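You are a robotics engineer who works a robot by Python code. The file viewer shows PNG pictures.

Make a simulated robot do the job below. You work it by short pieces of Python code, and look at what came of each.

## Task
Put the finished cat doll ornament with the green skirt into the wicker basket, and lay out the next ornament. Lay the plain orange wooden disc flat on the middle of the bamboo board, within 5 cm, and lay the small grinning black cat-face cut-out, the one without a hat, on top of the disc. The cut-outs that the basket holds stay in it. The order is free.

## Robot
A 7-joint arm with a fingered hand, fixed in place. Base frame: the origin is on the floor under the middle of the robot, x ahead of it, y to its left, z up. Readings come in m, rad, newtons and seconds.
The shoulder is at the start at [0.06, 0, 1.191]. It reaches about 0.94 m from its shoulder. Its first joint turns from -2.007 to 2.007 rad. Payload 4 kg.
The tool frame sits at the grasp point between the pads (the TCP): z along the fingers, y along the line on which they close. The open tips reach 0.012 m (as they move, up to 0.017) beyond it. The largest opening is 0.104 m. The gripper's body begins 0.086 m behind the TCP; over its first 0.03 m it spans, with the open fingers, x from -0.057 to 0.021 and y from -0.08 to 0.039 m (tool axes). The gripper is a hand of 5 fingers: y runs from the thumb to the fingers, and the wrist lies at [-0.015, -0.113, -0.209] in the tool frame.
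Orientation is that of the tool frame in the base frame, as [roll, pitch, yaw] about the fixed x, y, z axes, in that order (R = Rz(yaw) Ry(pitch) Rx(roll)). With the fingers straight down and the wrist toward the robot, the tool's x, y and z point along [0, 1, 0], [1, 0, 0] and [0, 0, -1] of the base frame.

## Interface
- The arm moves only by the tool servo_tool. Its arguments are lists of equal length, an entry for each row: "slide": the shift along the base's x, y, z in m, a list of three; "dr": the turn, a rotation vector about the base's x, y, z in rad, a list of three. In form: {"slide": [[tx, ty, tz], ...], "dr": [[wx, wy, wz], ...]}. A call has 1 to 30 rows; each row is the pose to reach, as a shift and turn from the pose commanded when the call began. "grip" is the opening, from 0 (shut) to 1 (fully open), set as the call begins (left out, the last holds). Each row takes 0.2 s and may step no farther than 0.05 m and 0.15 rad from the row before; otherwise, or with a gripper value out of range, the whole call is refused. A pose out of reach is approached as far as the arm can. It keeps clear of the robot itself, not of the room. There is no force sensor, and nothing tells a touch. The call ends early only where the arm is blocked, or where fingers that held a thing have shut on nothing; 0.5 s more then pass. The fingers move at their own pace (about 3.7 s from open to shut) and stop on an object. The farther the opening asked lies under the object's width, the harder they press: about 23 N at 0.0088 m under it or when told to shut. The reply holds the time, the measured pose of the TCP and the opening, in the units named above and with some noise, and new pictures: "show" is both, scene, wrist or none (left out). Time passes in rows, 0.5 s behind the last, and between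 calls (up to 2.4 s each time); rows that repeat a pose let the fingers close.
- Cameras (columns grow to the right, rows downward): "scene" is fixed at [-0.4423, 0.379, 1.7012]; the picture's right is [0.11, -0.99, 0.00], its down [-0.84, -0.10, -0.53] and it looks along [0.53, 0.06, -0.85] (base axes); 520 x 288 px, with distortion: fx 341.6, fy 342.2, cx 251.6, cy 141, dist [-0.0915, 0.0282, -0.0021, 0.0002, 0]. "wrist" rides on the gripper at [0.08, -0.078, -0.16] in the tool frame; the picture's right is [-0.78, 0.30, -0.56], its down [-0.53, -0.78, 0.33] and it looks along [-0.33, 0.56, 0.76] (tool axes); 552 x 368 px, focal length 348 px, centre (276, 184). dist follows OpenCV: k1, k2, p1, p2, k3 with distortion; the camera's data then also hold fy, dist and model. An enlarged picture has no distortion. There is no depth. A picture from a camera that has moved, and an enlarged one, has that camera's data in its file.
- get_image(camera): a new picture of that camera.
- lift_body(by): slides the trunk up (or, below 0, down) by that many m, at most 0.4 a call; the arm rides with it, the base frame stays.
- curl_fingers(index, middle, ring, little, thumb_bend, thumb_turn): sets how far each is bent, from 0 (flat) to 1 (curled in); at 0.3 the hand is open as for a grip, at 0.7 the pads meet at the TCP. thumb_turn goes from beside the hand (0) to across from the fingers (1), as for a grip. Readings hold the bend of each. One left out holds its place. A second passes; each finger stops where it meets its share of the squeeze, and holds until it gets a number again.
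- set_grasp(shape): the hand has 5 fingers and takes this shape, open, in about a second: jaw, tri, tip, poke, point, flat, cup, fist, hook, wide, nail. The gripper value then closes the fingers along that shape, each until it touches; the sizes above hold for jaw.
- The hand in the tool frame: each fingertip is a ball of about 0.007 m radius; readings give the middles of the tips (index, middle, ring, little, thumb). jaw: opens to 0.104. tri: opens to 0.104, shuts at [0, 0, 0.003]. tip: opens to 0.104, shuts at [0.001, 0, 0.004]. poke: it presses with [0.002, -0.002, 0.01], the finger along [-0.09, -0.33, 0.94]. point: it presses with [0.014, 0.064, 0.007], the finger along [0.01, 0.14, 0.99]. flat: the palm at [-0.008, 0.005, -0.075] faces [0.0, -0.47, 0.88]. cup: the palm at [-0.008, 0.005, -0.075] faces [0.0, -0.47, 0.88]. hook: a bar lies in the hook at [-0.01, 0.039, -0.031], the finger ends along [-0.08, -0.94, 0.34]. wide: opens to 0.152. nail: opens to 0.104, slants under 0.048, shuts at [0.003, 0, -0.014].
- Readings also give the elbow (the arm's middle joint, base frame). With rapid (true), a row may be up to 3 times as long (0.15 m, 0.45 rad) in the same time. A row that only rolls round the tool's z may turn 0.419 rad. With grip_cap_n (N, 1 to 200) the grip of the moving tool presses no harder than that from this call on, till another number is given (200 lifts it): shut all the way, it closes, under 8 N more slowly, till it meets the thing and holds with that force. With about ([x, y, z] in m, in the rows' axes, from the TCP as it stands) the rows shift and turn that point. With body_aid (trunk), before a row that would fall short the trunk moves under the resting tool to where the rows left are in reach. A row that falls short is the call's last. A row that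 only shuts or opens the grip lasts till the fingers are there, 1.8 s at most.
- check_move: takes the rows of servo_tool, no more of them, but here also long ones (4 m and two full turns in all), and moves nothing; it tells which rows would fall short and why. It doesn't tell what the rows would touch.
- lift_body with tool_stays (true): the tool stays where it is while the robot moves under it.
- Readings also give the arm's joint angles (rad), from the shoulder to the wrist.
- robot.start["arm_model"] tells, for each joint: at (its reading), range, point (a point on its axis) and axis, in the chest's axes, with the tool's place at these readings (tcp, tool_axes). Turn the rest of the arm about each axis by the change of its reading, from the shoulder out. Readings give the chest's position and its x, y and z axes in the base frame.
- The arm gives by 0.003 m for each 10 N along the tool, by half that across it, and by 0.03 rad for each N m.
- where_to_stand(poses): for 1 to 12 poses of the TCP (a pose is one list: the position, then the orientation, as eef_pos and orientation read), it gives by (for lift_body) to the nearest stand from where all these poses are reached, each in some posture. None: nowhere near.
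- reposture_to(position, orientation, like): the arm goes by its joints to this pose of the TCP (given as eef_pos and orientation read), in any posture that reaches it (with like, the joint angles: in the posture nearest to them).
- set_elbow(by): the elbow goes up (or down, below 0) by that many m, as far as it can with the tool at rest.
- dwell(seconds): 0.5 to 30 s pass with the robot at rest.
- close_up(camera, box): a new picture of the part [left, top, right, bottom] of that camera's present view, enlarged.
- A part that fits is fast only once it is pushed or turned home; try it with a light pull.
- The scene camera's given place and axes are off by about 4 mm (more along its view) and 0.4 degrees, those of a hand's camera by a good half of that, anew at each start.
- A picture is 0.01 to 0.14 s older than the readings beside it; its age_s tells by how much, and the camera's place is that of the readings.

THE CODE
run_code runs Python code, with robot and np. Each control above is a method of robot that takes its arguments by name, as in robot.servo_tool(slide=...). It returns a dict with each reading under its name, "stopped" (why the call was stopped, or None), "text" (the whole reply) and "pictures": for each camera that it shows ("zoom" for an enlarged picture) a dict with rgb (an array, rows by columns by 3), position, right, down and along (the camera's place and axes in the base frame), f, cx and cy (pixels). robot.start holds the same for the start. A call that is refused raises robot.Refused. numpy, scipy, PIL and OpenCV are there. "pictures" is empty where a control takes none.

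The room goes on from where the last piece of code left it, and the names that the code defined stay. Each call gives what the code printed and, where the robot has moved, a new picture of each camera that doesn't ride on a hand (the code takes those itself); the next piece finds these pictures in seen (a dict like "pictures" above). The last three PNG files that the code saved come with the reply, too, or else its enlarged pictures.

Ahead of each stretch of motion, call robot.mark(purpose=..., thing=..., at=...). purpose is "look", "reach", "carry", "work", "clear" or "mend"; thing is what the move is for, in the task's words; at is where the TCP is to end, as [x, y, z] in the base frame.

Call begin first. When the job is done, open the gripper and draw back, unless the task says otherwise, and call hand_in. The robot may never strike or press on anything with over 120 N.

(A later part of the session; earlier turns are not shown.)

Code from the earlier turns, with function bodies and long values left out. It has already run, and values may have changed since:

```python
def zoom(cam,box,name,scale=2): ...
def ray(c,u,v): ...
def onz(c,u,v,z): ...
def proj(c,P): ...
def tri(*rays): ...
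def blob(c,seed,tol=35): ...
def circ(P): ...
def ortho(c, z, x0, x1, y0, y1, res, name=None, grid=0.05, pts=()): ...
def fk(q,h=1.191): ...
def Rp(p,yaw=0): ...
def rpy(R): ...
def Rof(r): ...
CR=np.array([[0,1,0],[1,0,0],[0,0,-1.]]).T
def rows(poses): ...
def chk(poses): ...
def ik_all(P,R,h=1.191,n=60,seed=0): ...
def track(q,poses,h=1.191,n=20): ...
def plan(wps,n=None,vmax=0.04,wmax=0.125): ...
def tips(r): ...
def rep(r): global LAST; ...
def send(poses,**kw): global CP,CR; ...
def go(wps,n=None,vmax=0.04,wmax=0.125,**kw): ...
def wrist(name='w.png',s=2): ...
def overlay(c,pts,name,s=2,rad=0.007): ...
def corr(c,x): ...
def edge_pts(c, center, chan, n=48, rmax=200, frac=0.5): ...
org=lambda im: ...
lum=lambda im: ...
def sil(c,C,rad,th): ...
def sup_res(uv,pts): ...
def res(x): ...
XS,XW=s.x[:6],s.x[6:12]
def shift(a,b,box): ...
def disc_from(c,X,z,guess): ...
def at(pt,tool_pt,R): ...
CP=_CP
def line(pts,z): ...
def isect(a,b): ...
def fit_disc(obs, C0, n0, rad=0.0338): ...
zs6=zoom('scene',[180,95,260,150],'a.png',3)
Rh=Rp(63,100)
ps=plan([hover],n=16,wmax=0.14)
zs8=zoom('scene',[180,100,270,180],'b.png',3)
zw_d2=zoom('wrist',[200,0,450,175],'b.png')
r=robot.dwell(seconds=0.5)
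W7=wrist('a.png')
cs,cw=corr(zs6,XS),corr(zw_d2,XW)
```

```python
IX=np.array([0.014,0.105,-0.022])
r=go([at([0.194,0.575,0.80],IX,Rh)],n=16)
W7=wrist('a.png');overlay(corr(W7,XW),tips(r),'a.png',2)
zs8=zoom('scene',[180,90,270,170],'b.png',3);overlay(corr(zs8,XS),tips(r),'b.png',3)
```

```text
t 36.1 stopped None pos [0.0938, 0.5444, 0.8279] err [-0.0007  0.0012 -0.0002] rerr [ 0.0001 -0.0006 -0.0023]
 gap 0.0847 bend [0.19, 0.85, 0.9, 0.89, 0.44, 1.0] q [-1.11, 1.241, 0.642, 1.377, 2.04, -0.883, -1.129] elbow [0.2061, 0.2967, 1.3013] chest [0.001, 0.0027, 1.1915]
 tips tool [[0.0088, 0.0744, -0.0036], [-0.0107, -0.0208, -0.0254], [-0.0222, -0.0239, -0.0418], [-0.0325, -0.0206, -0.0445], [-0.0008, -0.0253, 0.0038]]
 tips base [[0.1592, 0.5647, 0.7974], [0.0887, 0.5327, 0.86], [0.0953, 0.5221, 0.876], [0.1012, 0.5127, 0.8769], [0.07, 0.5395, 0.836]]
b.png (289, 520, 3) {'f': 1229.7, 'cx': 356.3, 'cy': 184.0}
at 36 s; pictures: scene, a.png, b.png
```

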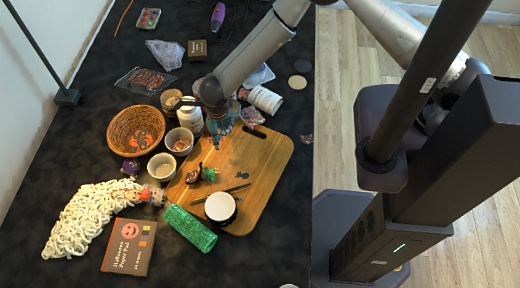

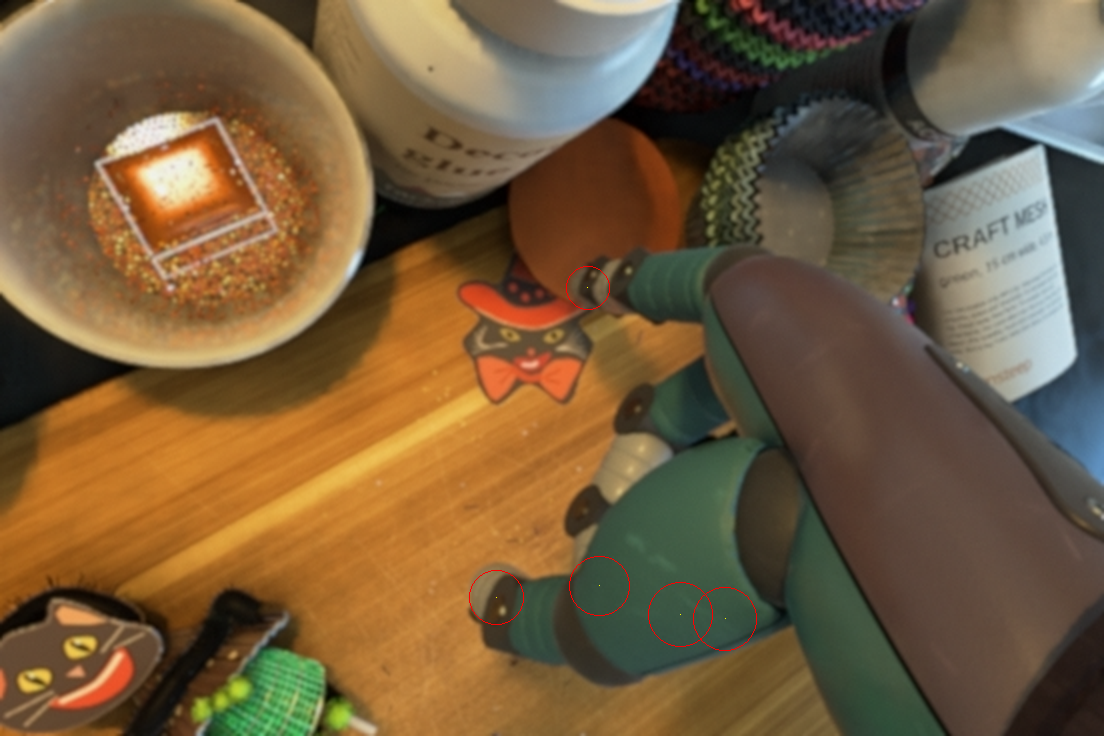

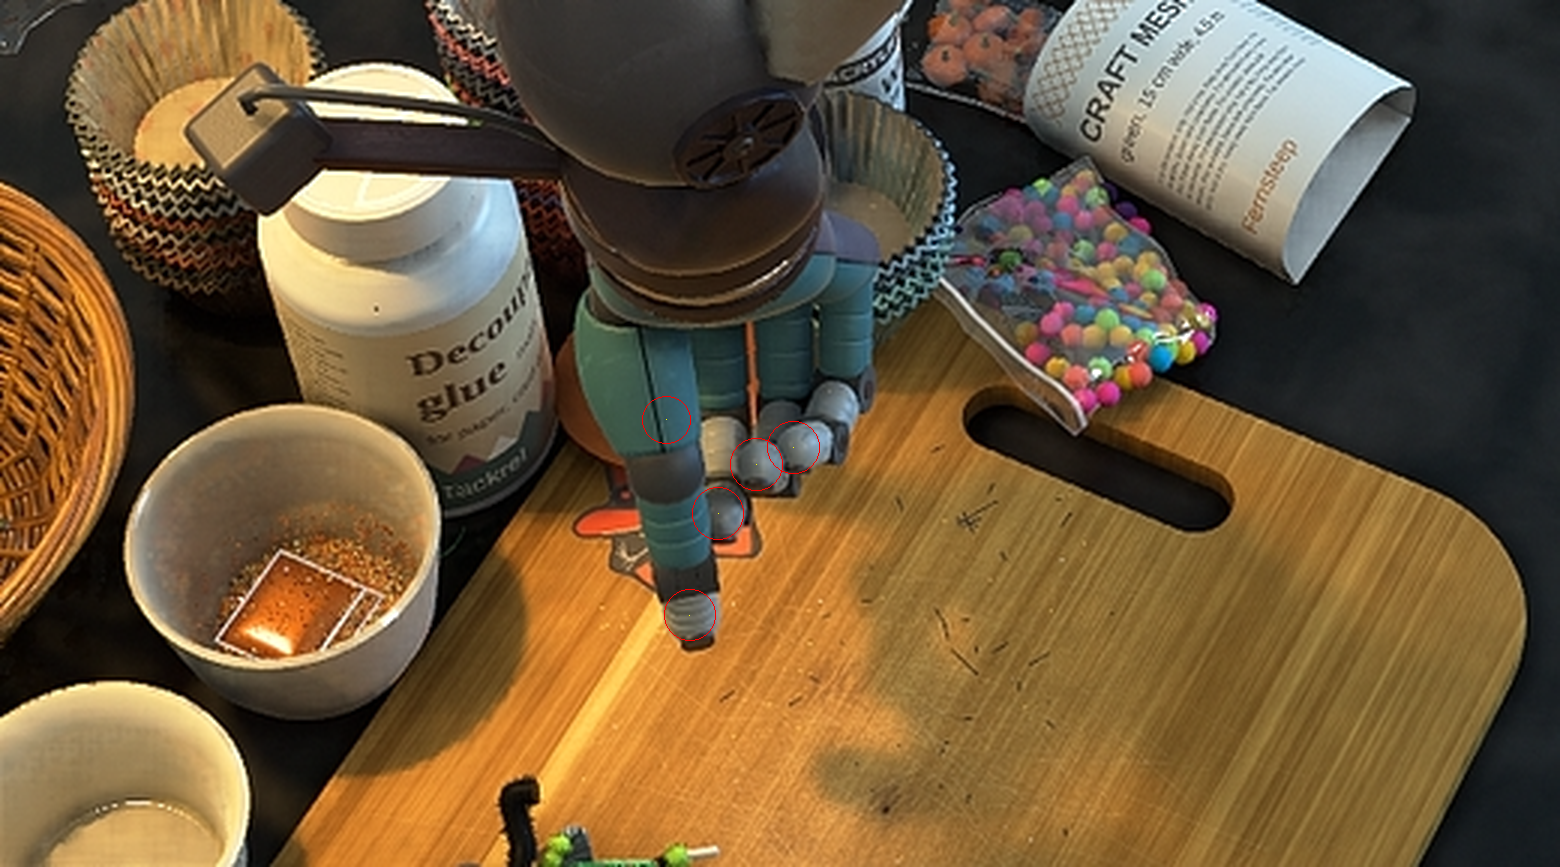

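```python
r=robot.curl_fingers(index=0.0,middle=0.8,ring=0.9,little=0.89);rep(r)
W7=wrist('a.png');overlay(corr(W7,XW),tips(r),'a.png',2)
```

```text
t 37.6 stopped None pos [0.0938, 0.5444, 0.8279] err [-0.0007  0.0012 -0.0002] rerr [ 0.0001 -0.0006 -0.0023]
 gap 0.0934 bend [0.1, 0.8, 0.89, 0.88, 0.6, 1.0] q [-1.11, 1.241, 0.642, 1.377, 2.04, -0.883, -1.129] elbow [0.2061, 0.2967, 1.3013] chest [0.001, 0.0027, 1.1915]
 tips tool [[0.0099, 0.0851, -0.0132], [-0.0086, -0.0106, -0.0164], [-0.0222, -0.0173, -0.0416], [-0.0343, -0.0154, -0.0448], [-0.0004, -0.0201, 0.0037]]
 tips base [[0.1727, 0.5682, 0.8011], [0.0933, 0.5356, 0.8473], [0.101, 0.5231, 0.8728], [0.1062, 0.5117, 0.8748], [0.0746, 0.5406, 0.8337]]
at 38 s; pictures: scene, a.png
```

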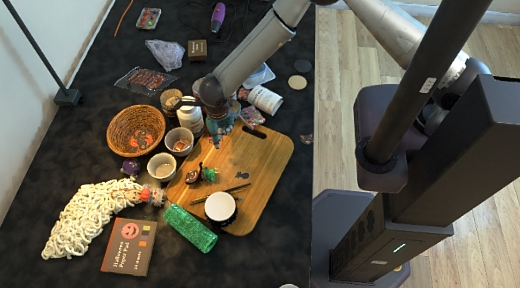

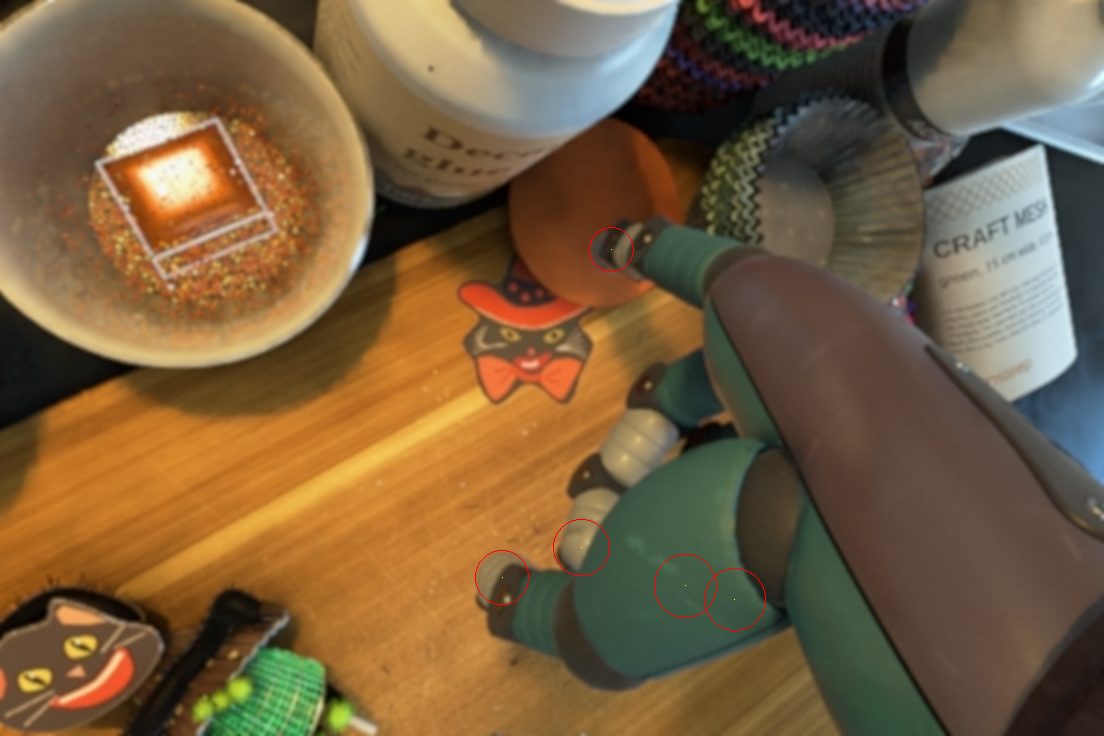

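```python
IX=np.array([0.011,0.095,-0.027]);Rh=Rp(68,100)
r=go([at([0.207,0.579,0.789],IX,Rh)],n=10)
W7=wrist('a.png');overlay(corr(W7,XW),tips(r),'a.png',2)
fi0=zoom('wrist',[270,70,390,150],'b.png');overlay(corr(fi0,XW),tips(r),'b.png',2)
```

```text
t 40.3 stopped None pos [0.1129, 0.5518, 0.802] err [0.0007 0.0007 0.0024] rerr [ 0.0026 -0.0091 -0.0023]
 gap 0.087 bend [0.14, 0.8, 0.9, 0.89, 0.6, 1.0] q [-1.178, 1.279, 0.553, 1.328, 1.976, -0.866, -1.065] elbow [0.187, 0.3113, 1.2901] chest [0.0006, 0.0022, 1.191]
 tips tool [[0.0113, 0.0805, -0.0077], [-0.0086, -0.0106, -0.0164], [-0.0229, -0.0169, -0.0424], [-0.0333, -0.0149, -0.0463], [-0.0004, -0.0201, 0.0037]]
 tips base [[0.1875, 0.5763, 0.7797], [0.1106, 0.5426, 0.8211], [0.1166, 0.5292, 0.8476], [0.1216, 0.5195, 0.8505], [0.0932, 0.548, 0.8059]]
b.png (368, 552, 3) {'f': 1598.4, 'cx': 27.6, 'cy': 524.4}
at 40 s; pictures: scene, a.png, b.png
```

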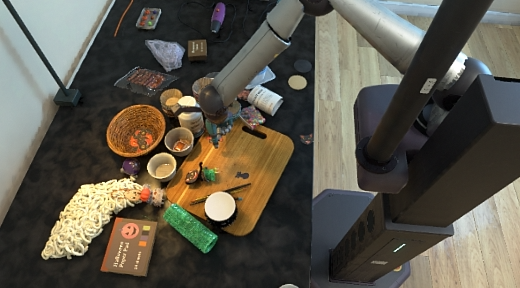

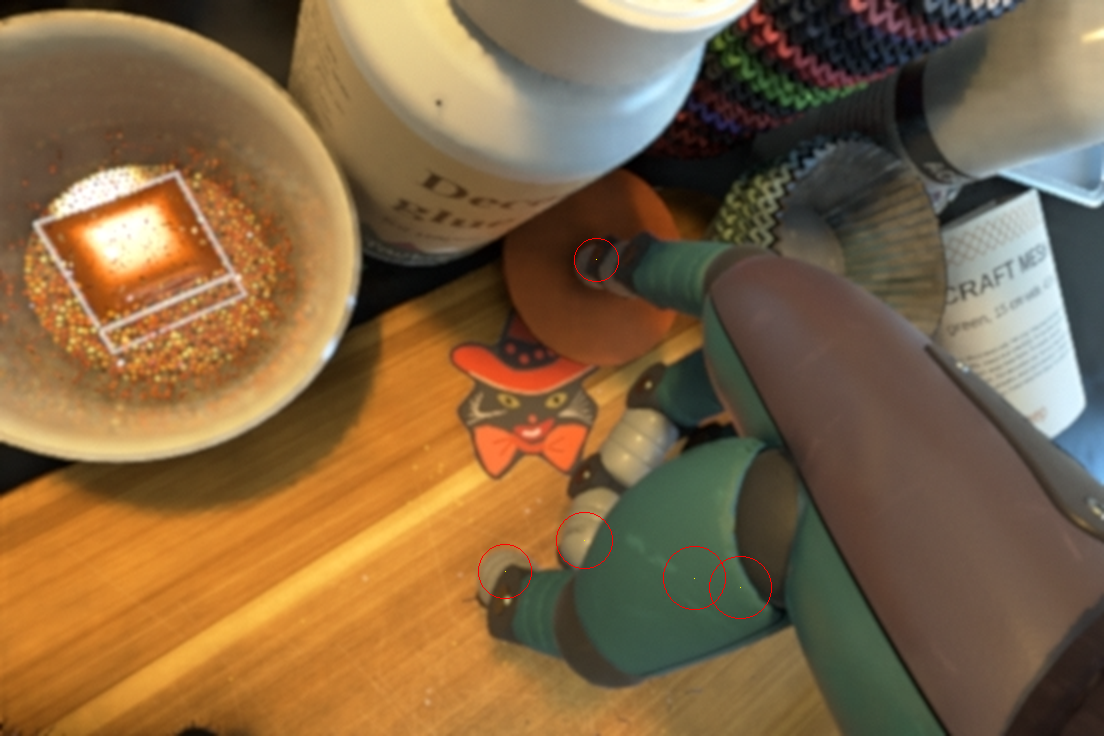

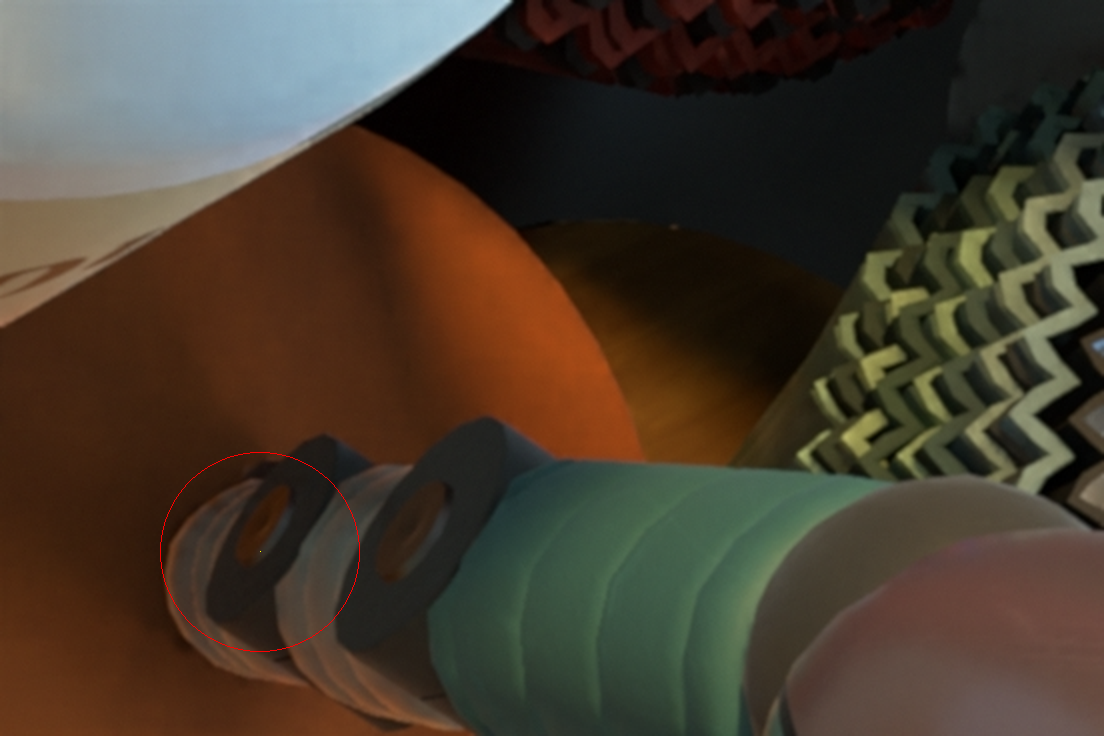

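```python
def wortho(name,x0=0.08,x1=0.26,y0=0.48,y1=0.66,z=0.772,pts=()):
    c=robot.get_image(camera='wrist')['pictures']['wrist'];ortho(corr(c,XW),z,x0,x1,y0,y1,0.00022,name,0.02,pts);return c
Wa=wortho('a.png',pts=[(0.1905,0.5735,0.0338)])
r=go([(CP+[-0.002,-0.001,0.0008],CR),(CP+[-0.019,-0.011,0.0008],CR)],n=4)
Wb=wortho('b.png',pts=[(0.1905,0.5735,0.0338)])
```

```text
t 41.8 stopped None pos [0.0942, 0.5411, 0.8003] err [ 0.001   0.001  -0.0001] rerr [ 0.0011 -0.0063 -0.0003]
 gap 0.0932 bend [0.1, 0.8, 0.9, 0.89, 0.6, 1.0] q [-1.199, 1.265, 0.555, 1.375, 1.963, -0.857, -1.007] elbow [0.1813, 0.3072, 1.2967] chest [0.0008, 0.0026, 1.191]
 tips tool [[0.0118, 0.0849, -0.0127], [-0.0086, -0.0106, -0.0164], [-0.0229, -0.0169, -0.0424], [-0.0333, -0.0149, -0.0463], [-0.0004, -0.0201, 0.0037]]
 tips base [[0.1745, 0.5672, 0.7808], [0.0919, 0.532, 0.8195], [0.0981, 0.5185, 0.8459], [0.1031, 0.5089, 0.8488], [0.0745, 0.5372, 0.8043]]
at 42 s; pictures: scene, a.png, b.png
```

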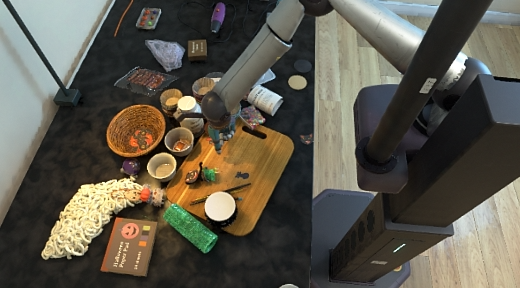

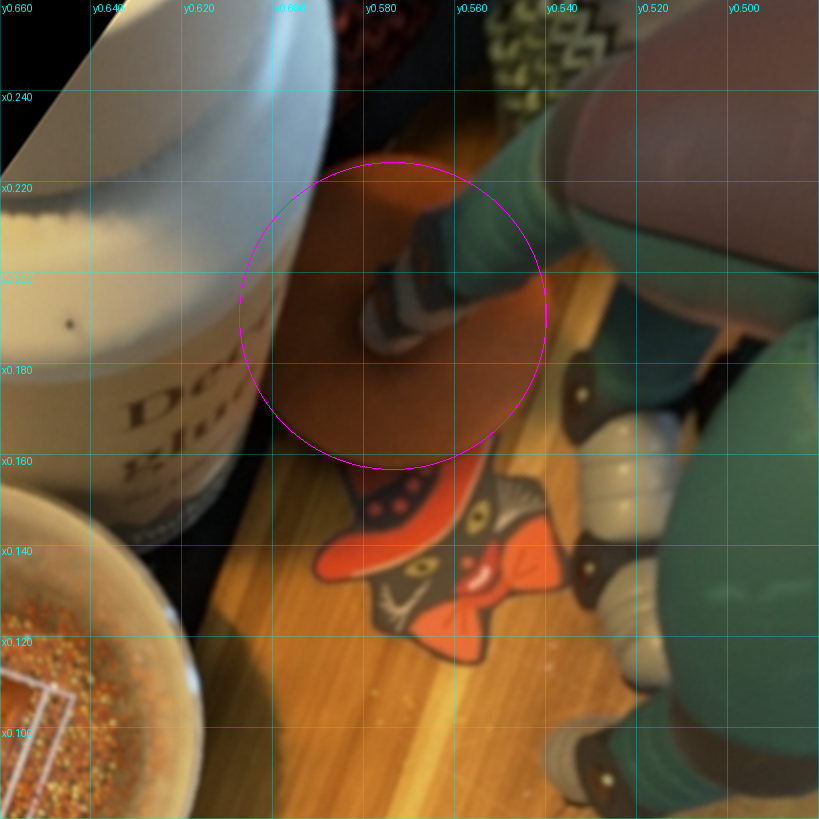

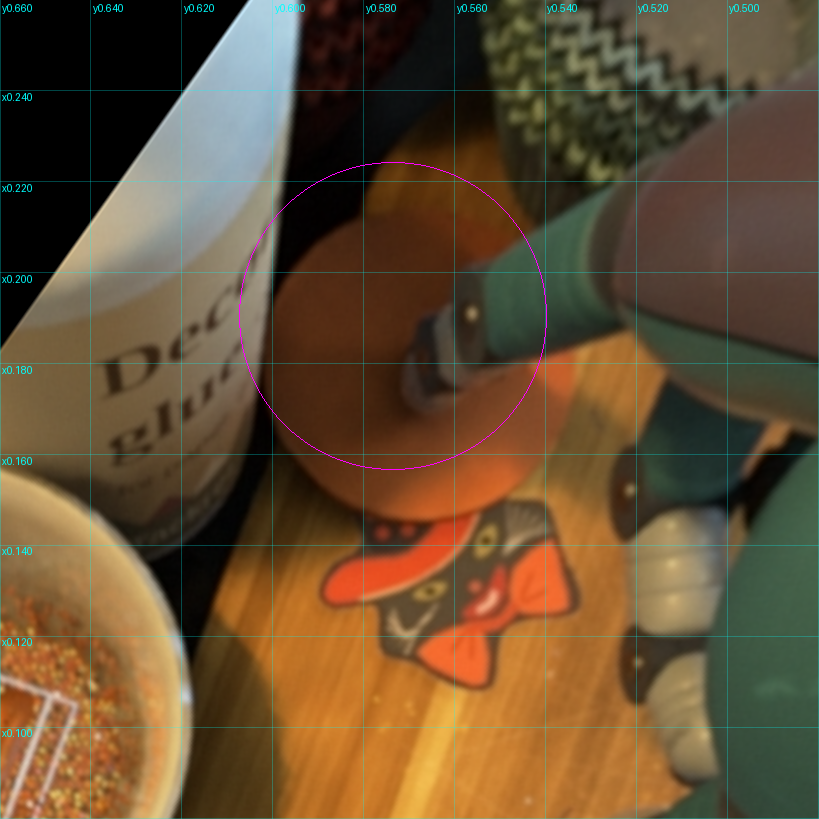

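```python
robot.mark(purpose='mend',thing='plain orange wooden disc',at=(CP+[-0.011,-0.024,0]).tolist())
r=go([(CP+[-0.006,-0.010,0],CR),(CP+[-0.011,-0.024,0],CR)],n=3)
Wb=wortho('b.png',pts=[(0.179,0.5665,0.0338)])
```

```text
t 43.1 stopped None pos [0.0823, 0.5162, 0.8016] err [0.0001 0.0001 0.0012] rerr [-0.0019 -0.0007 -0.0013]
 gap 0.1046 bend [0.02, 0.8, 0.9, 0.89, 0.59, 1.0] q [-1.199, 1.23, 0.546, 1.477, 1.934, -0.822, -0.929] elbow [0.1821, 0.3041, 1.3098] chest [0.0008, 0.0027, 1.191]
 tips tool [[0.0117, 0.0937, -0.0229], [-0.0086, -0.0106, -0.0164], [-0.0229, -0.0169, -0.0424], [-0.0333, -0.0149, -0.0463], [-0.0014, -0.0223, 0.0031]]
 tips base [[0.1743, 0.5441, 0.7877], [0.0801, 0.5071, 0.8208], [0.0864, 0.4938, 0.8473], [0.0915, 0.4841, 0.8502], [0.061, 0.5111, 0.8071]]
at 43 s; pictures: scene, b.png
```

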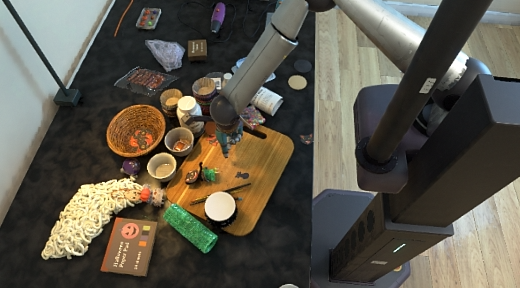

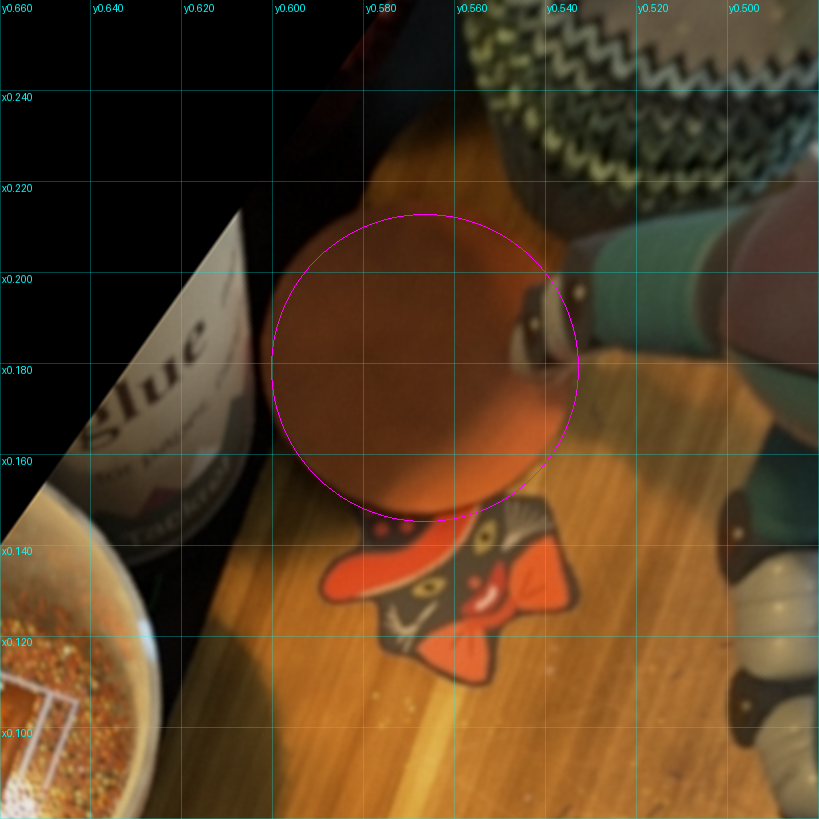

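```python
IX=np.array([0.0117,0.0955,-0.0253])
r=go([at([0.199,0.570,0.789],IX,Rh),at([0.201,0.571,0.7792],IX,Rh)],n=6)
Wa=wortho('a.png',pts=[(0.1805,0.568,0.0338)])
```

```text
t 44.8 stopped None pos [0.1072, 0.5432, 0.7933] err [0.0007 0.0007 0.0018] rerr [ 0.0021 -0.0061 -0.0003]
 gap 0.1066 bend [0.0, 0.8, 0.9, 0.89, 0.59, 1.0] q [-1.185, 1.285, 0.541, 1.354, 1.965, -0.84, -1.033] elbow [0.1854, 0.3127, 1.2904] chest [0.0007, 0.0024, 1.1913]
 tips tool [[0.0125, 0.0959, -0.0244], [-0.0086, -0.0106, -0.0164], [-0.0229, -0.0169, -0.0424], [-0.0333, -0.0149, -0.0463], [-0.0014, -0.0223, 0.0031]]
 tips base [[0.2017, 0.5725, 0.7806], [0.1049, 0.5341, 0.8124], [0.1111, 0.5206, 0.8389], [0.1162, 0.5109, 0.8418], [0.0859, 0.538, 0.7986]]
at 45 s; pictures: scene, a.png
```

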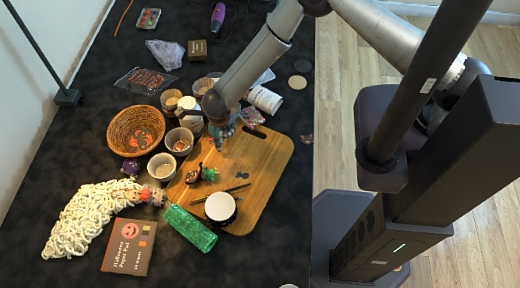

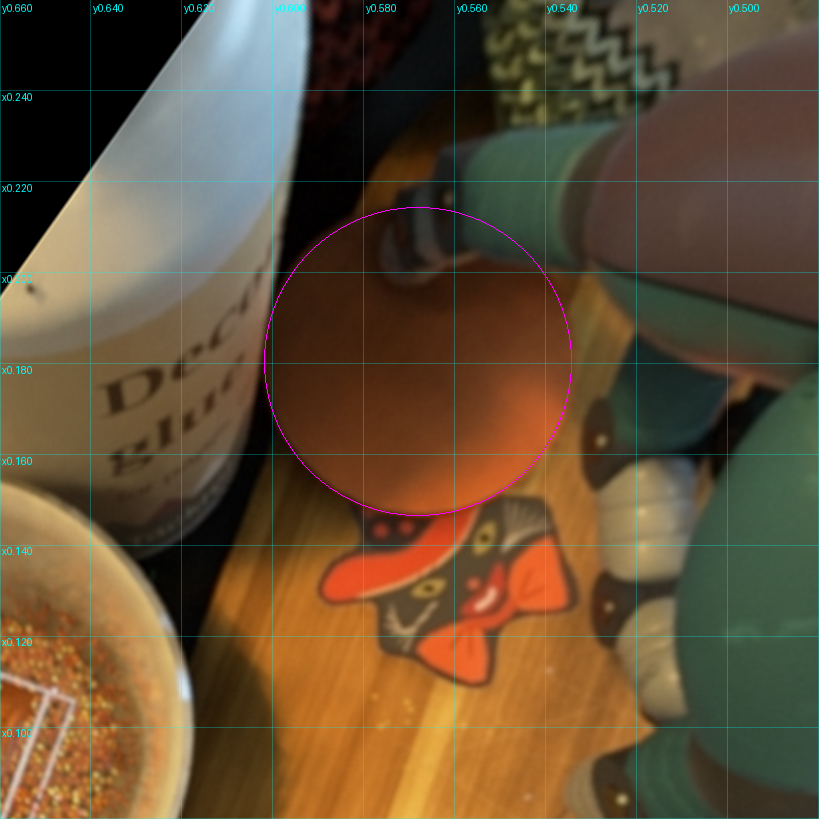

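```python
r=go([at([0.192,0.559,0.7792],IX,Rh),at([0.185,0.543,0.7792],IX,Rh)],n=4)
Wa=wortho('a.png',pts=[(0.1805,0.568,0.0338)])
```

```text
t 46.3 stopped None pos [0.0932, 0.5133, 0.7928] err [ 0.0027 -0.0012  0.0013] rerr [ 0.0016 -0.0092 -0.0003]
 gap 0.107 bend [0.0, 0.8, 0.9, 0.89, 0.59, 1.0] q [-1.196, 1.241, 0.522, 1.475, 1.92, -0.801, -0.923] elbow [0.1827, 0.3085, 1.307] chest [0.0008, 0.0024, 1.1912]
 tips tool [[0.0125, 0.0959, -0.0244], [-0.0086, -0.0106, -0.0164], [-0.0229, -0.0169, -0.0424], [-0.0333, -0.0149, -0.0463], [-0.0014, -0.0223, 0.0031]]
 tips base [[0.1877, 0.5426, 0.7804], [0.0909, 0.5042, 0.8119], [0.097, 0.4907, 0.8384], [0.102, 0.481, 0.8413], [0.0719, 0.5081, 0.7981]]
at 46 s; pictures: scene, a.png
```

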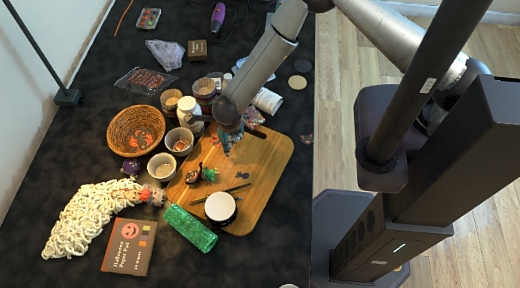

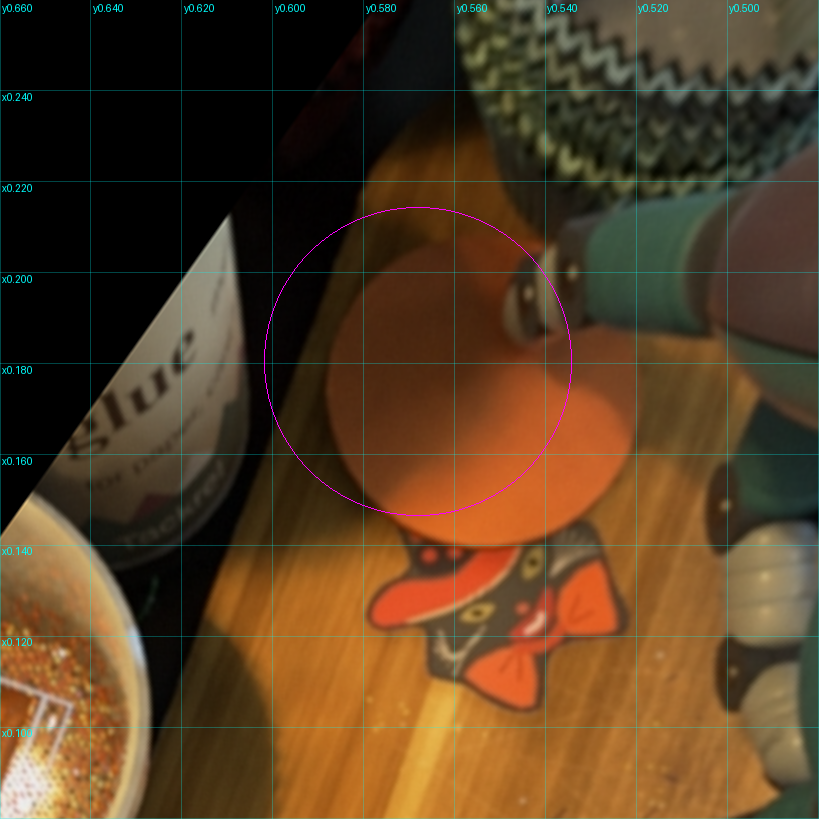

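```python
r=go([at([0.184,0.545,0.785],IX,Rh),at([0.165,0.562,0.785],IX,Rh),at([0.163,0.564,0.7786],IX,Rh)],n=6)
r=go([at([0.156,0.534,0.7786],IX,Rh)],n=7)
Wa=wortho('a.png',0.07,0.25,0.46,0.64,pts=[(0.1735,0.554,0.0338),(0.1144,0.5538),(0.1319,0.5345),(0.1037,0.543),(0.1212,0.5225)])
```

```text
t 48.2 stopped None pos [0.0694, 0.5365, 0.7914] err [0.0009 0.001  0.0005] rerr [ 0.0009 -0.0053 -0.0013]
 gap 0.1088 bend [0.0, 0.8, 0.9, 0.89, 0.59, 1.0] q [-1.244, 1.281, 0.553, 1.384, 1.948, -0.857, -0.944] elbow [0.1688, 0.3177, 1.2929] chest [0.0006, 0.0024, 1.1912]
 tips tool [[0.0122, 0.0983, -0.0278], [-0.0086, -0.0106, -0.0164], [-0.0229, -0.0169, -0.0424], [-0.0333, -0.0149, -0.0463], [-0.0014, -0.0223, 0.0031]]
 tips base [[0.1674, 0.566, 0.7809], [0.0672, 0.5274, 0.8106], [0.0733, 0.5139, 0.837], [0.0784, 0.5043, 0.8399], [0.0481, 0.5314, 0.7968]]
t 50.3 stopped None pos [0.063, 0.5062, 0.7904] err [ 0.0015  0.0007 -0.0005] rerr [-0.0017 -0.0017 -0.0003]
 gap 0.1135 bend [0.0, 0.8, 0.9, 0.89, 0.59, 1.0] q [-1.251, 1.232, 0.518, 1.506, 1.927, -0.798, -0.857] elbow [0.1661, 0.3131, 1.3045] chest [0.0007, 0.0036, 1.1909]
 tips tool [[0.011, 0.1016, -0.0321], [-0.0086, -0.0106, -0.0164], [-0.0229, -0.0169, -0.0424], [-0.0333, -0.0149, -0.0463], [-0.0014, -0.0223, 0.0031]]
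 tips base [[0.1657, 0.5354, 0.7822], [0.0608, 0.4971, 0.8096], [0.0671, 0.4838, 0.8361], [0.0722, 0.4741, 0.839], [0.0417, 0.501, 0.7959]]
at 50 s; pictures: scene, a.png
```

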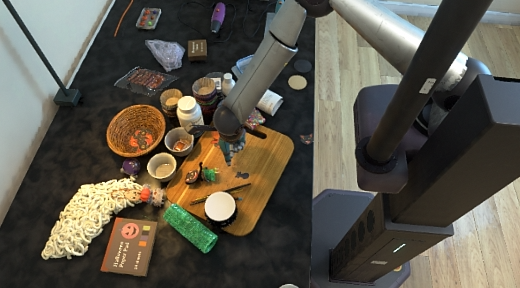

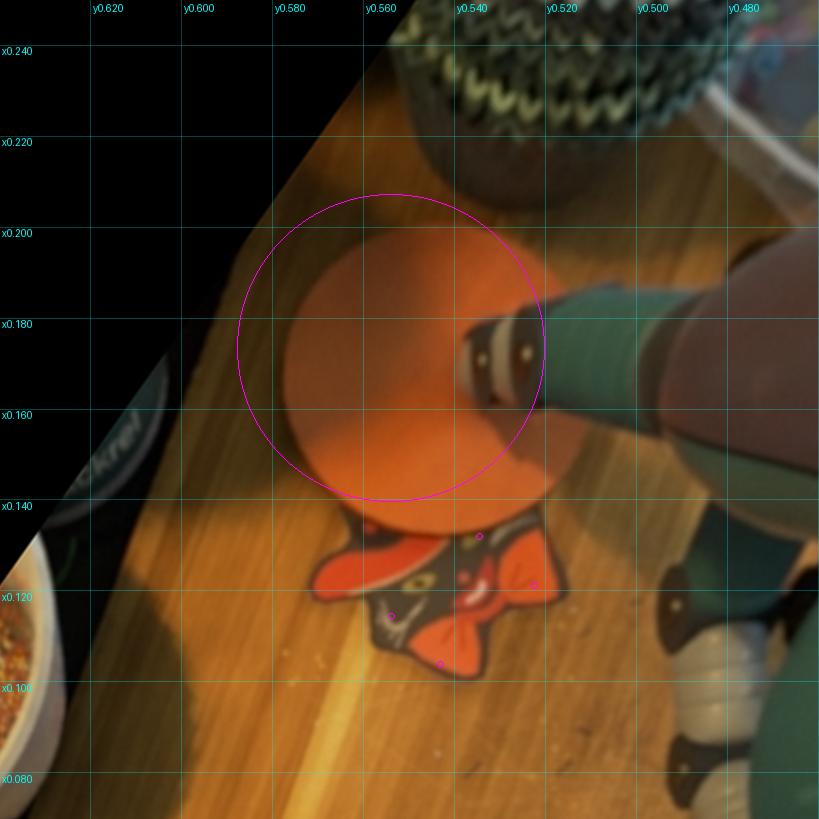

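```python
r=go([at([0.157,0.538,0.785],IX,Rh),at([0.169,0.582,0.786],IX,Rh),at([0.171,0.5865,0.7815],IX,Rh)],n=7)
Wa=wortho('a.png',0.07,0.25,0.46,0.64,pts=[(0.166,0.544,0.0338),(0.1144,0.5538),(0.1319,0.5345),(0.1003,0.536),(0.1178,0.5155)])
```

```text
t 52.1 stopped None pos [0.0767, 0.5577, 0.7945] err [ 0.0002 -0.0003  0.0007] rerr [-0.0023  0.0012 -0.0003]
 gap 0.1069 bend [0.0, 0.8, 0.9, 0.89, 0.59, 1.0] q [-1.239, 1.312, 0.574, 1.288, 1.984, -0.894, -1.031] elbow [0.1702, 0.3203, 1.2803] chest [0.0008, 0.0038, 1.1909]
 tips tool [[0.0115, 0.096, -0.0242], [-0.0086, -0.0106, -0.0164], [-0.0229, -0.0169, -0.0424], [-0.0333, -0.0149, -0.0463], [-0.0014, -0.0223, 0.0031]]
 tips base [[0.1713, 0.586, 0.7808], [0.0746, 0.5486, 0.8137], [0.0809, 0.5353, 0.8402], [0.086, 0.5256, 0.8431], [0.0554, 0.5525, 0.8]]
at 52 s; pictures: scene, a.png
```

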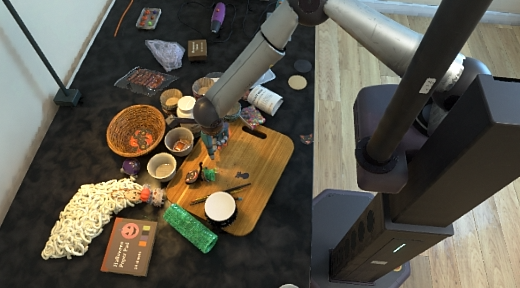

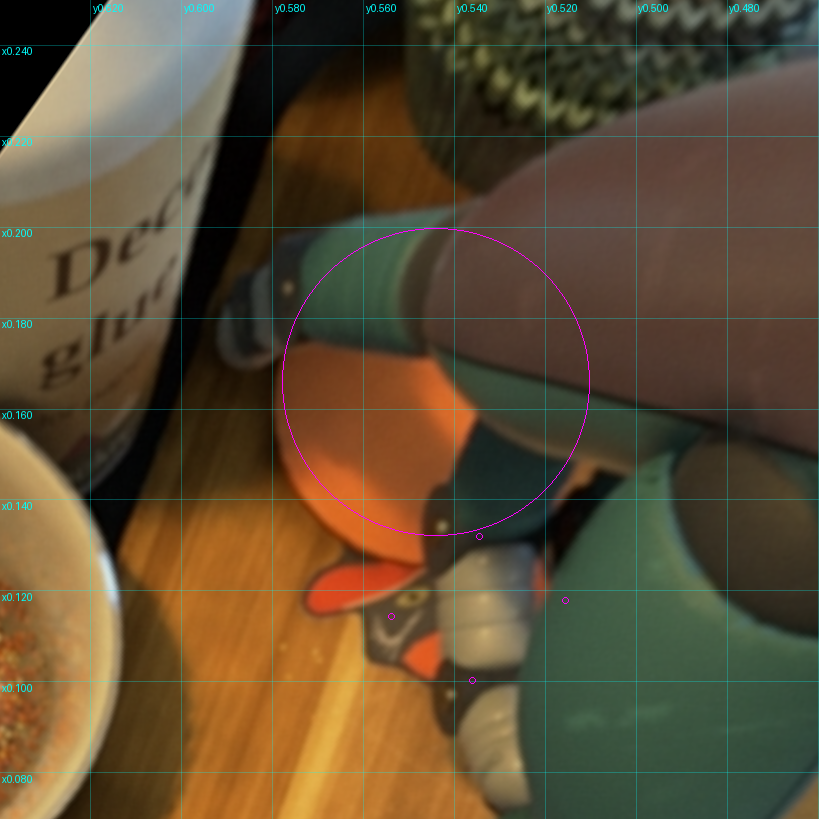

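```python
IX=np.array([0.0115,0.096,-0.0243])
ps=plan([at([0.158,0.5875,0.7802],IX,Rh),at([0.1535,0.5865,0.7783],IX,Rh)],n=4)
ps+=[at([0.155,0.5755,0.7783],IX,Rh),at([0.1565,0.5645,0.7783],IX,Rh)]
r=send(ps)
Wa=wortho('a.png',0.07,0.25,0.46,0.64,pts=[(0.159,0.545,0.0338),(0.1144,0.5538),(0.1319,0.5345),(0.0975,0.537),(0.115,0.5165),(0.117,0.573)])
```

```text
t 53.8 stopped None pos [0.0622, 0.535, 0.7916] err [ 0.0003 -0.0011 -0.0001] rerr [-0.0001  0.0006 -0.0023]
 gap 0.107 bend [0.0, 0.8, 0.9, 0.89, 0.59, 1.0] q [-1.26, 1.278, 0.546, 1.384, 1.965, -0.85, -0.942] elbow [0.1629, 0.3209, 1.2915] chest [0.0007, 0.0036, 1.1912]
 tips tool [[0.0115, 0.096, -0.0242], [-0.0086, -0.0106, -0.0164], [-0.0229, -0.0169, -0.0424], [-0.0333, -0.0149, -0.0463], [-0.0014, -0.0223, 0.0031]]
 tips base [[0.1568, 0.5631, 0.778], [0.0601, 0.5259, 0.8108], [0.0664, 0.5125, 0.8372], [0.0714, 0.5028, 0.8401], [0.0409, 0.5299, 0.7971]]
at 54 s; pictures: scene, a.png
```

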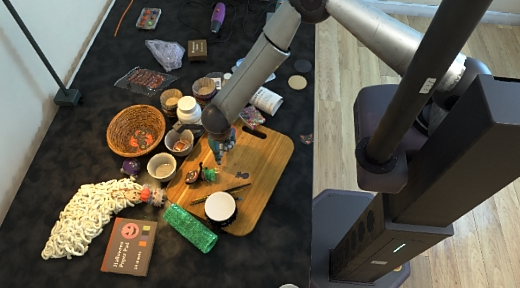

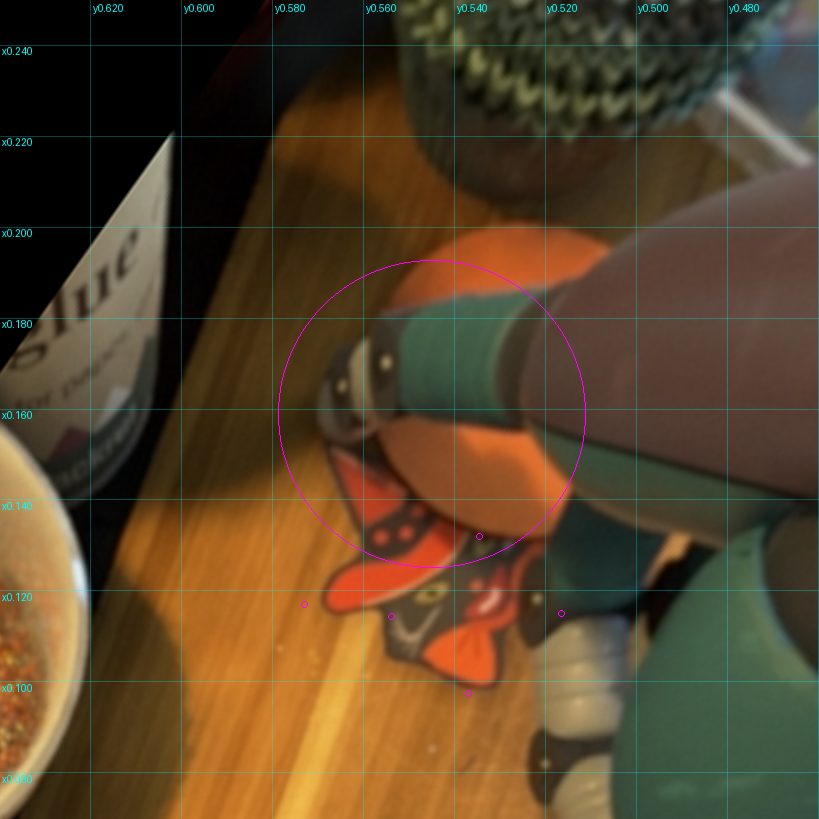

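```python
ps=plan([at([0.162,0.568,0.7786],IX,Rh),at([0.169,0.5685,0.7785],IX,Rh)],n=3)
ps+=[at([0.169-0.001*k,0.5685-0.0135*k,0.7785],IX,Rh) for k in (1,2,3)]
r=send(ps)
Wa=wortho('a.png',0.05,0.23,0.42,0.60,pts=[(0.166,0.526,0.0338),(0.1144,0.5538),(0.1319,0.5345),(0.0985,0.5315),(0.117,0.5685)])
zs8=zoom('scene',[190,110,280,180],'b.png',2)
```

```text
t 55.7 stopped None pos [0.0719, 0.4997, 0.7911] err [ 0.0005  0.0001 -0.0008] rerr [-0.0001  0.0006 -0.0003]
 gap 0.1071 bend [0.0, 0.8, 0.9, 0.89, 0.59, 1.0] q [-1.223, 1.223, 0.522, 1.531, 1.906, -0.787, -0.853] elbow [0.1689, 0.3095, 1.3096] chest [0.0008, 0.0035, 1.1912]
 tips tool [[0.0115, 0.096, -0.0242], [-0.0086, -0.0106, -0.0164], [-0.0229, -0.0169, -0.0424], [-0.0333, -0.0149, -0.0463], [-0.0014, -0.0223, 0.0031]]
 tips base [[0.1665, 0.528, 0.7775], [0.0698, 0.4906, 0.8103], [0.0761, 0.4772, 0.8367], [0.0812, 0.4675, 0.8396], [0.0506, 0.4945, 0.7966]]
b.png (289, 520, 3) {'f': 1407.1, 'cx': 328.7, 'cy': 127.5}
at 56 s; pictures: scene, a.png, b.png
```

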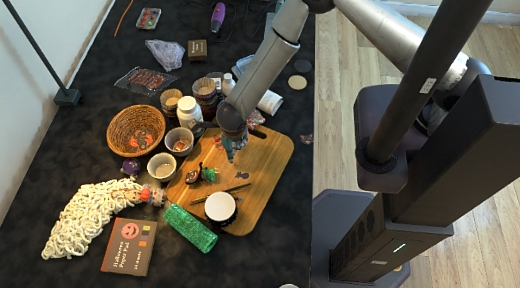

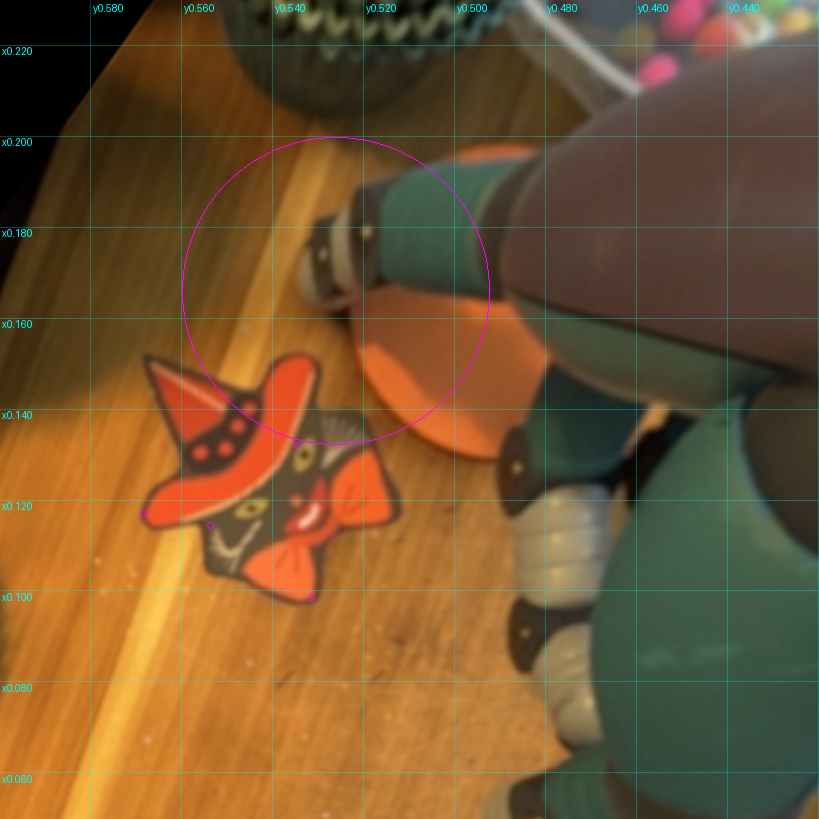

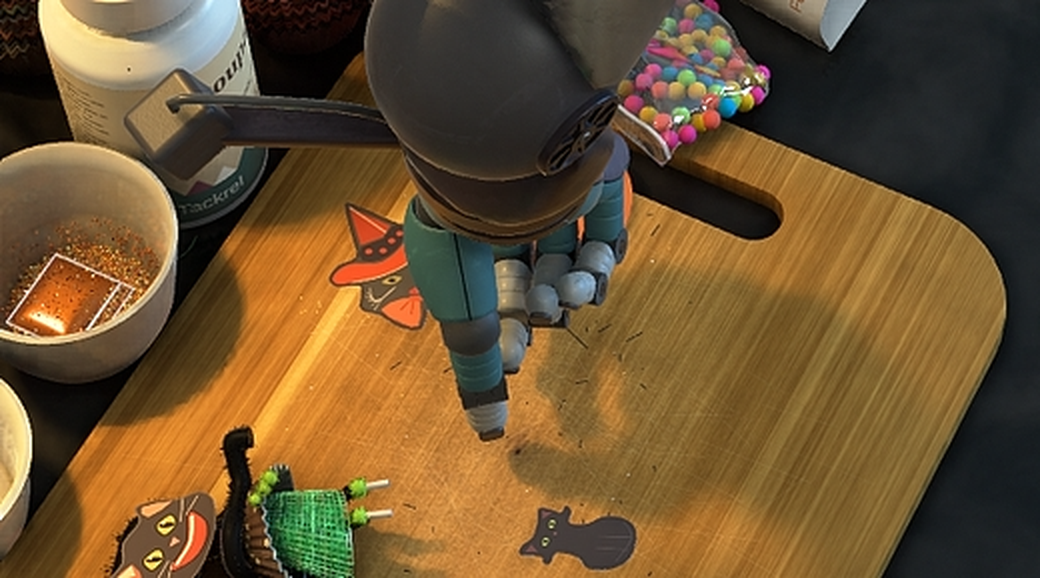

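```python
from scipy.interpolate import CubicSpline
def push_path(cpts,n,k=0.4,D=0.0392):
    cpts=np.array(cpts);s=np.r_[0,np.cumsum(np.linalg.norm(np.diff(cpts,axis=0),axis=1))];f=CubicSpline(s,cpts,bc_type='natural')
    S=np.linspace(0,s[-1],200);d=f(S,1);ang=np.unwrap(np.arctan2(d[:,1],d[:,0]));th=np.zeros(200);th[-1]=ang[-1];ds=S[1]
    for i in range(199,0,-1): th[i-1]=th[i]+(1-k)/k*np.sin(ang[i]-th[i])/D*ds
    F=f(S)-D*np.c_[np.cos(th),np.sin(th)]
    idx=np.linspace(0,199,n+1).round().astype(int);return F[idx],f(S)[idx]
F,Cc=push_path([(0.163,0.4895),(0.150,0.474),(0.125,0.467)],5);print(F)
Rh2=Rp(63,100)
ps=plan([at([0.175,0.5295,0.7785],IX,Rp(66,100)),at(np.r_[F[0]+0.002*(F[0]-Cc[0])/0.039,0.7785],IX,Rh2)],n=4)
ps+=[at(np.r_[f_,0.7785],IX,Rh2) for f_ in F[1:]]
print(np.linalg.norm(F-[0.2295,0.524],axis=1))
```

```text
[[0.1957 0.5111]
 [0.1932 0.4978]
 [0.1891 0.4853]
 [0.1823 0.4773]
 [0.1735 0.4734]
 [0.1639 0.4718]]
[0.0362 0.0447 0.0559 0.0664 0.0754 0.0838]
at 56 s; pictures: none, as the robot has not moved
```

```python
F,Cc=push_path([(0.163,0.4895),(0.1545,0.470),(0.131,0.458)],5);print(F);print(np.linalg.norm(F-[0.2295,0.524],axis=1))
ps=plan([at([0.176,0.5295,0.7785],IX,Rh),at(np.r_[F[0]+0.0015*(F[0]-Cc[0])/0.039,0.7785],IX,Rh)],n=4)
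ps+=[at(np.r_[f_,0.7785],IX,Rp(68-(i+1),100)) for i,f_ in enumerate(F[1:])]
if np.linalg.norm(F[0]-[0.2295,0.524])>0.039:
    robot.mark(purpose='mend',thing='plain orange wooden disc',at=at([0.106,0.472,0.7785],IX,Rh2)[0].tolist())
    r=send(ps)
    Wa=wortho('a.png',0.02,0.24,0.39,0.59,pts=[(0.131,0.458,0.0338),(0.0415,0.4898),(0.2295,0.524,0.025)])
    zs8=zoom('scene',[190,110,280,180],'b.png',2)
```

```text
[[0.1891 0.5188]
 [0.1909 0.504 ]
 [0.1905 0.4896]
 [0.186  0.4794]
 [0.1779 0.4734]
 [0.1684 0.4699]]
[0.0408 0.0434 0.052  0.0623 0.0722 0.0816]
t 58.1 stopped None pos [0.0766, 0.4426, 0.8002] err [ 0.0014  0.0008 -0.0002] rerr [-0.0012 -0.0049  0.0027]
 gap 0.1069 bend [0.0, 0.8, 0.9, 0.89, 0.59, 1.0] q [-1.129, 1.14, 0.517, 1.744, 1.878, -0.667, -0.808] elbow [0.197, 0.2853, 1.3377] chest [0.0009, 0.0033, 1.1906]
 tips tool [[0.0115, 0.096, -0.0242], [-0.0086, -0.0106, -0.0164], [-0.0229, -0.0169, -0.0424], [-0.0333, -0.0149, -0.0463], [-0.0014, -0.0223, 0.0031]]
 tips base [[0.1697, 0.4709, 0.7786], [0.0761, 0.4338, 0.8196], [0.0845, 0.4208, 0.8457], [0.0899, 0.4112, 0.8483], [0.0559, 0.4375, 0.8075]]
b.png (289, 520, 3) {'f': 1407.1, 'cx': 328.7, 'cy': 127.5}
at 58 s; pictures: scene, a.png, b.png
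```

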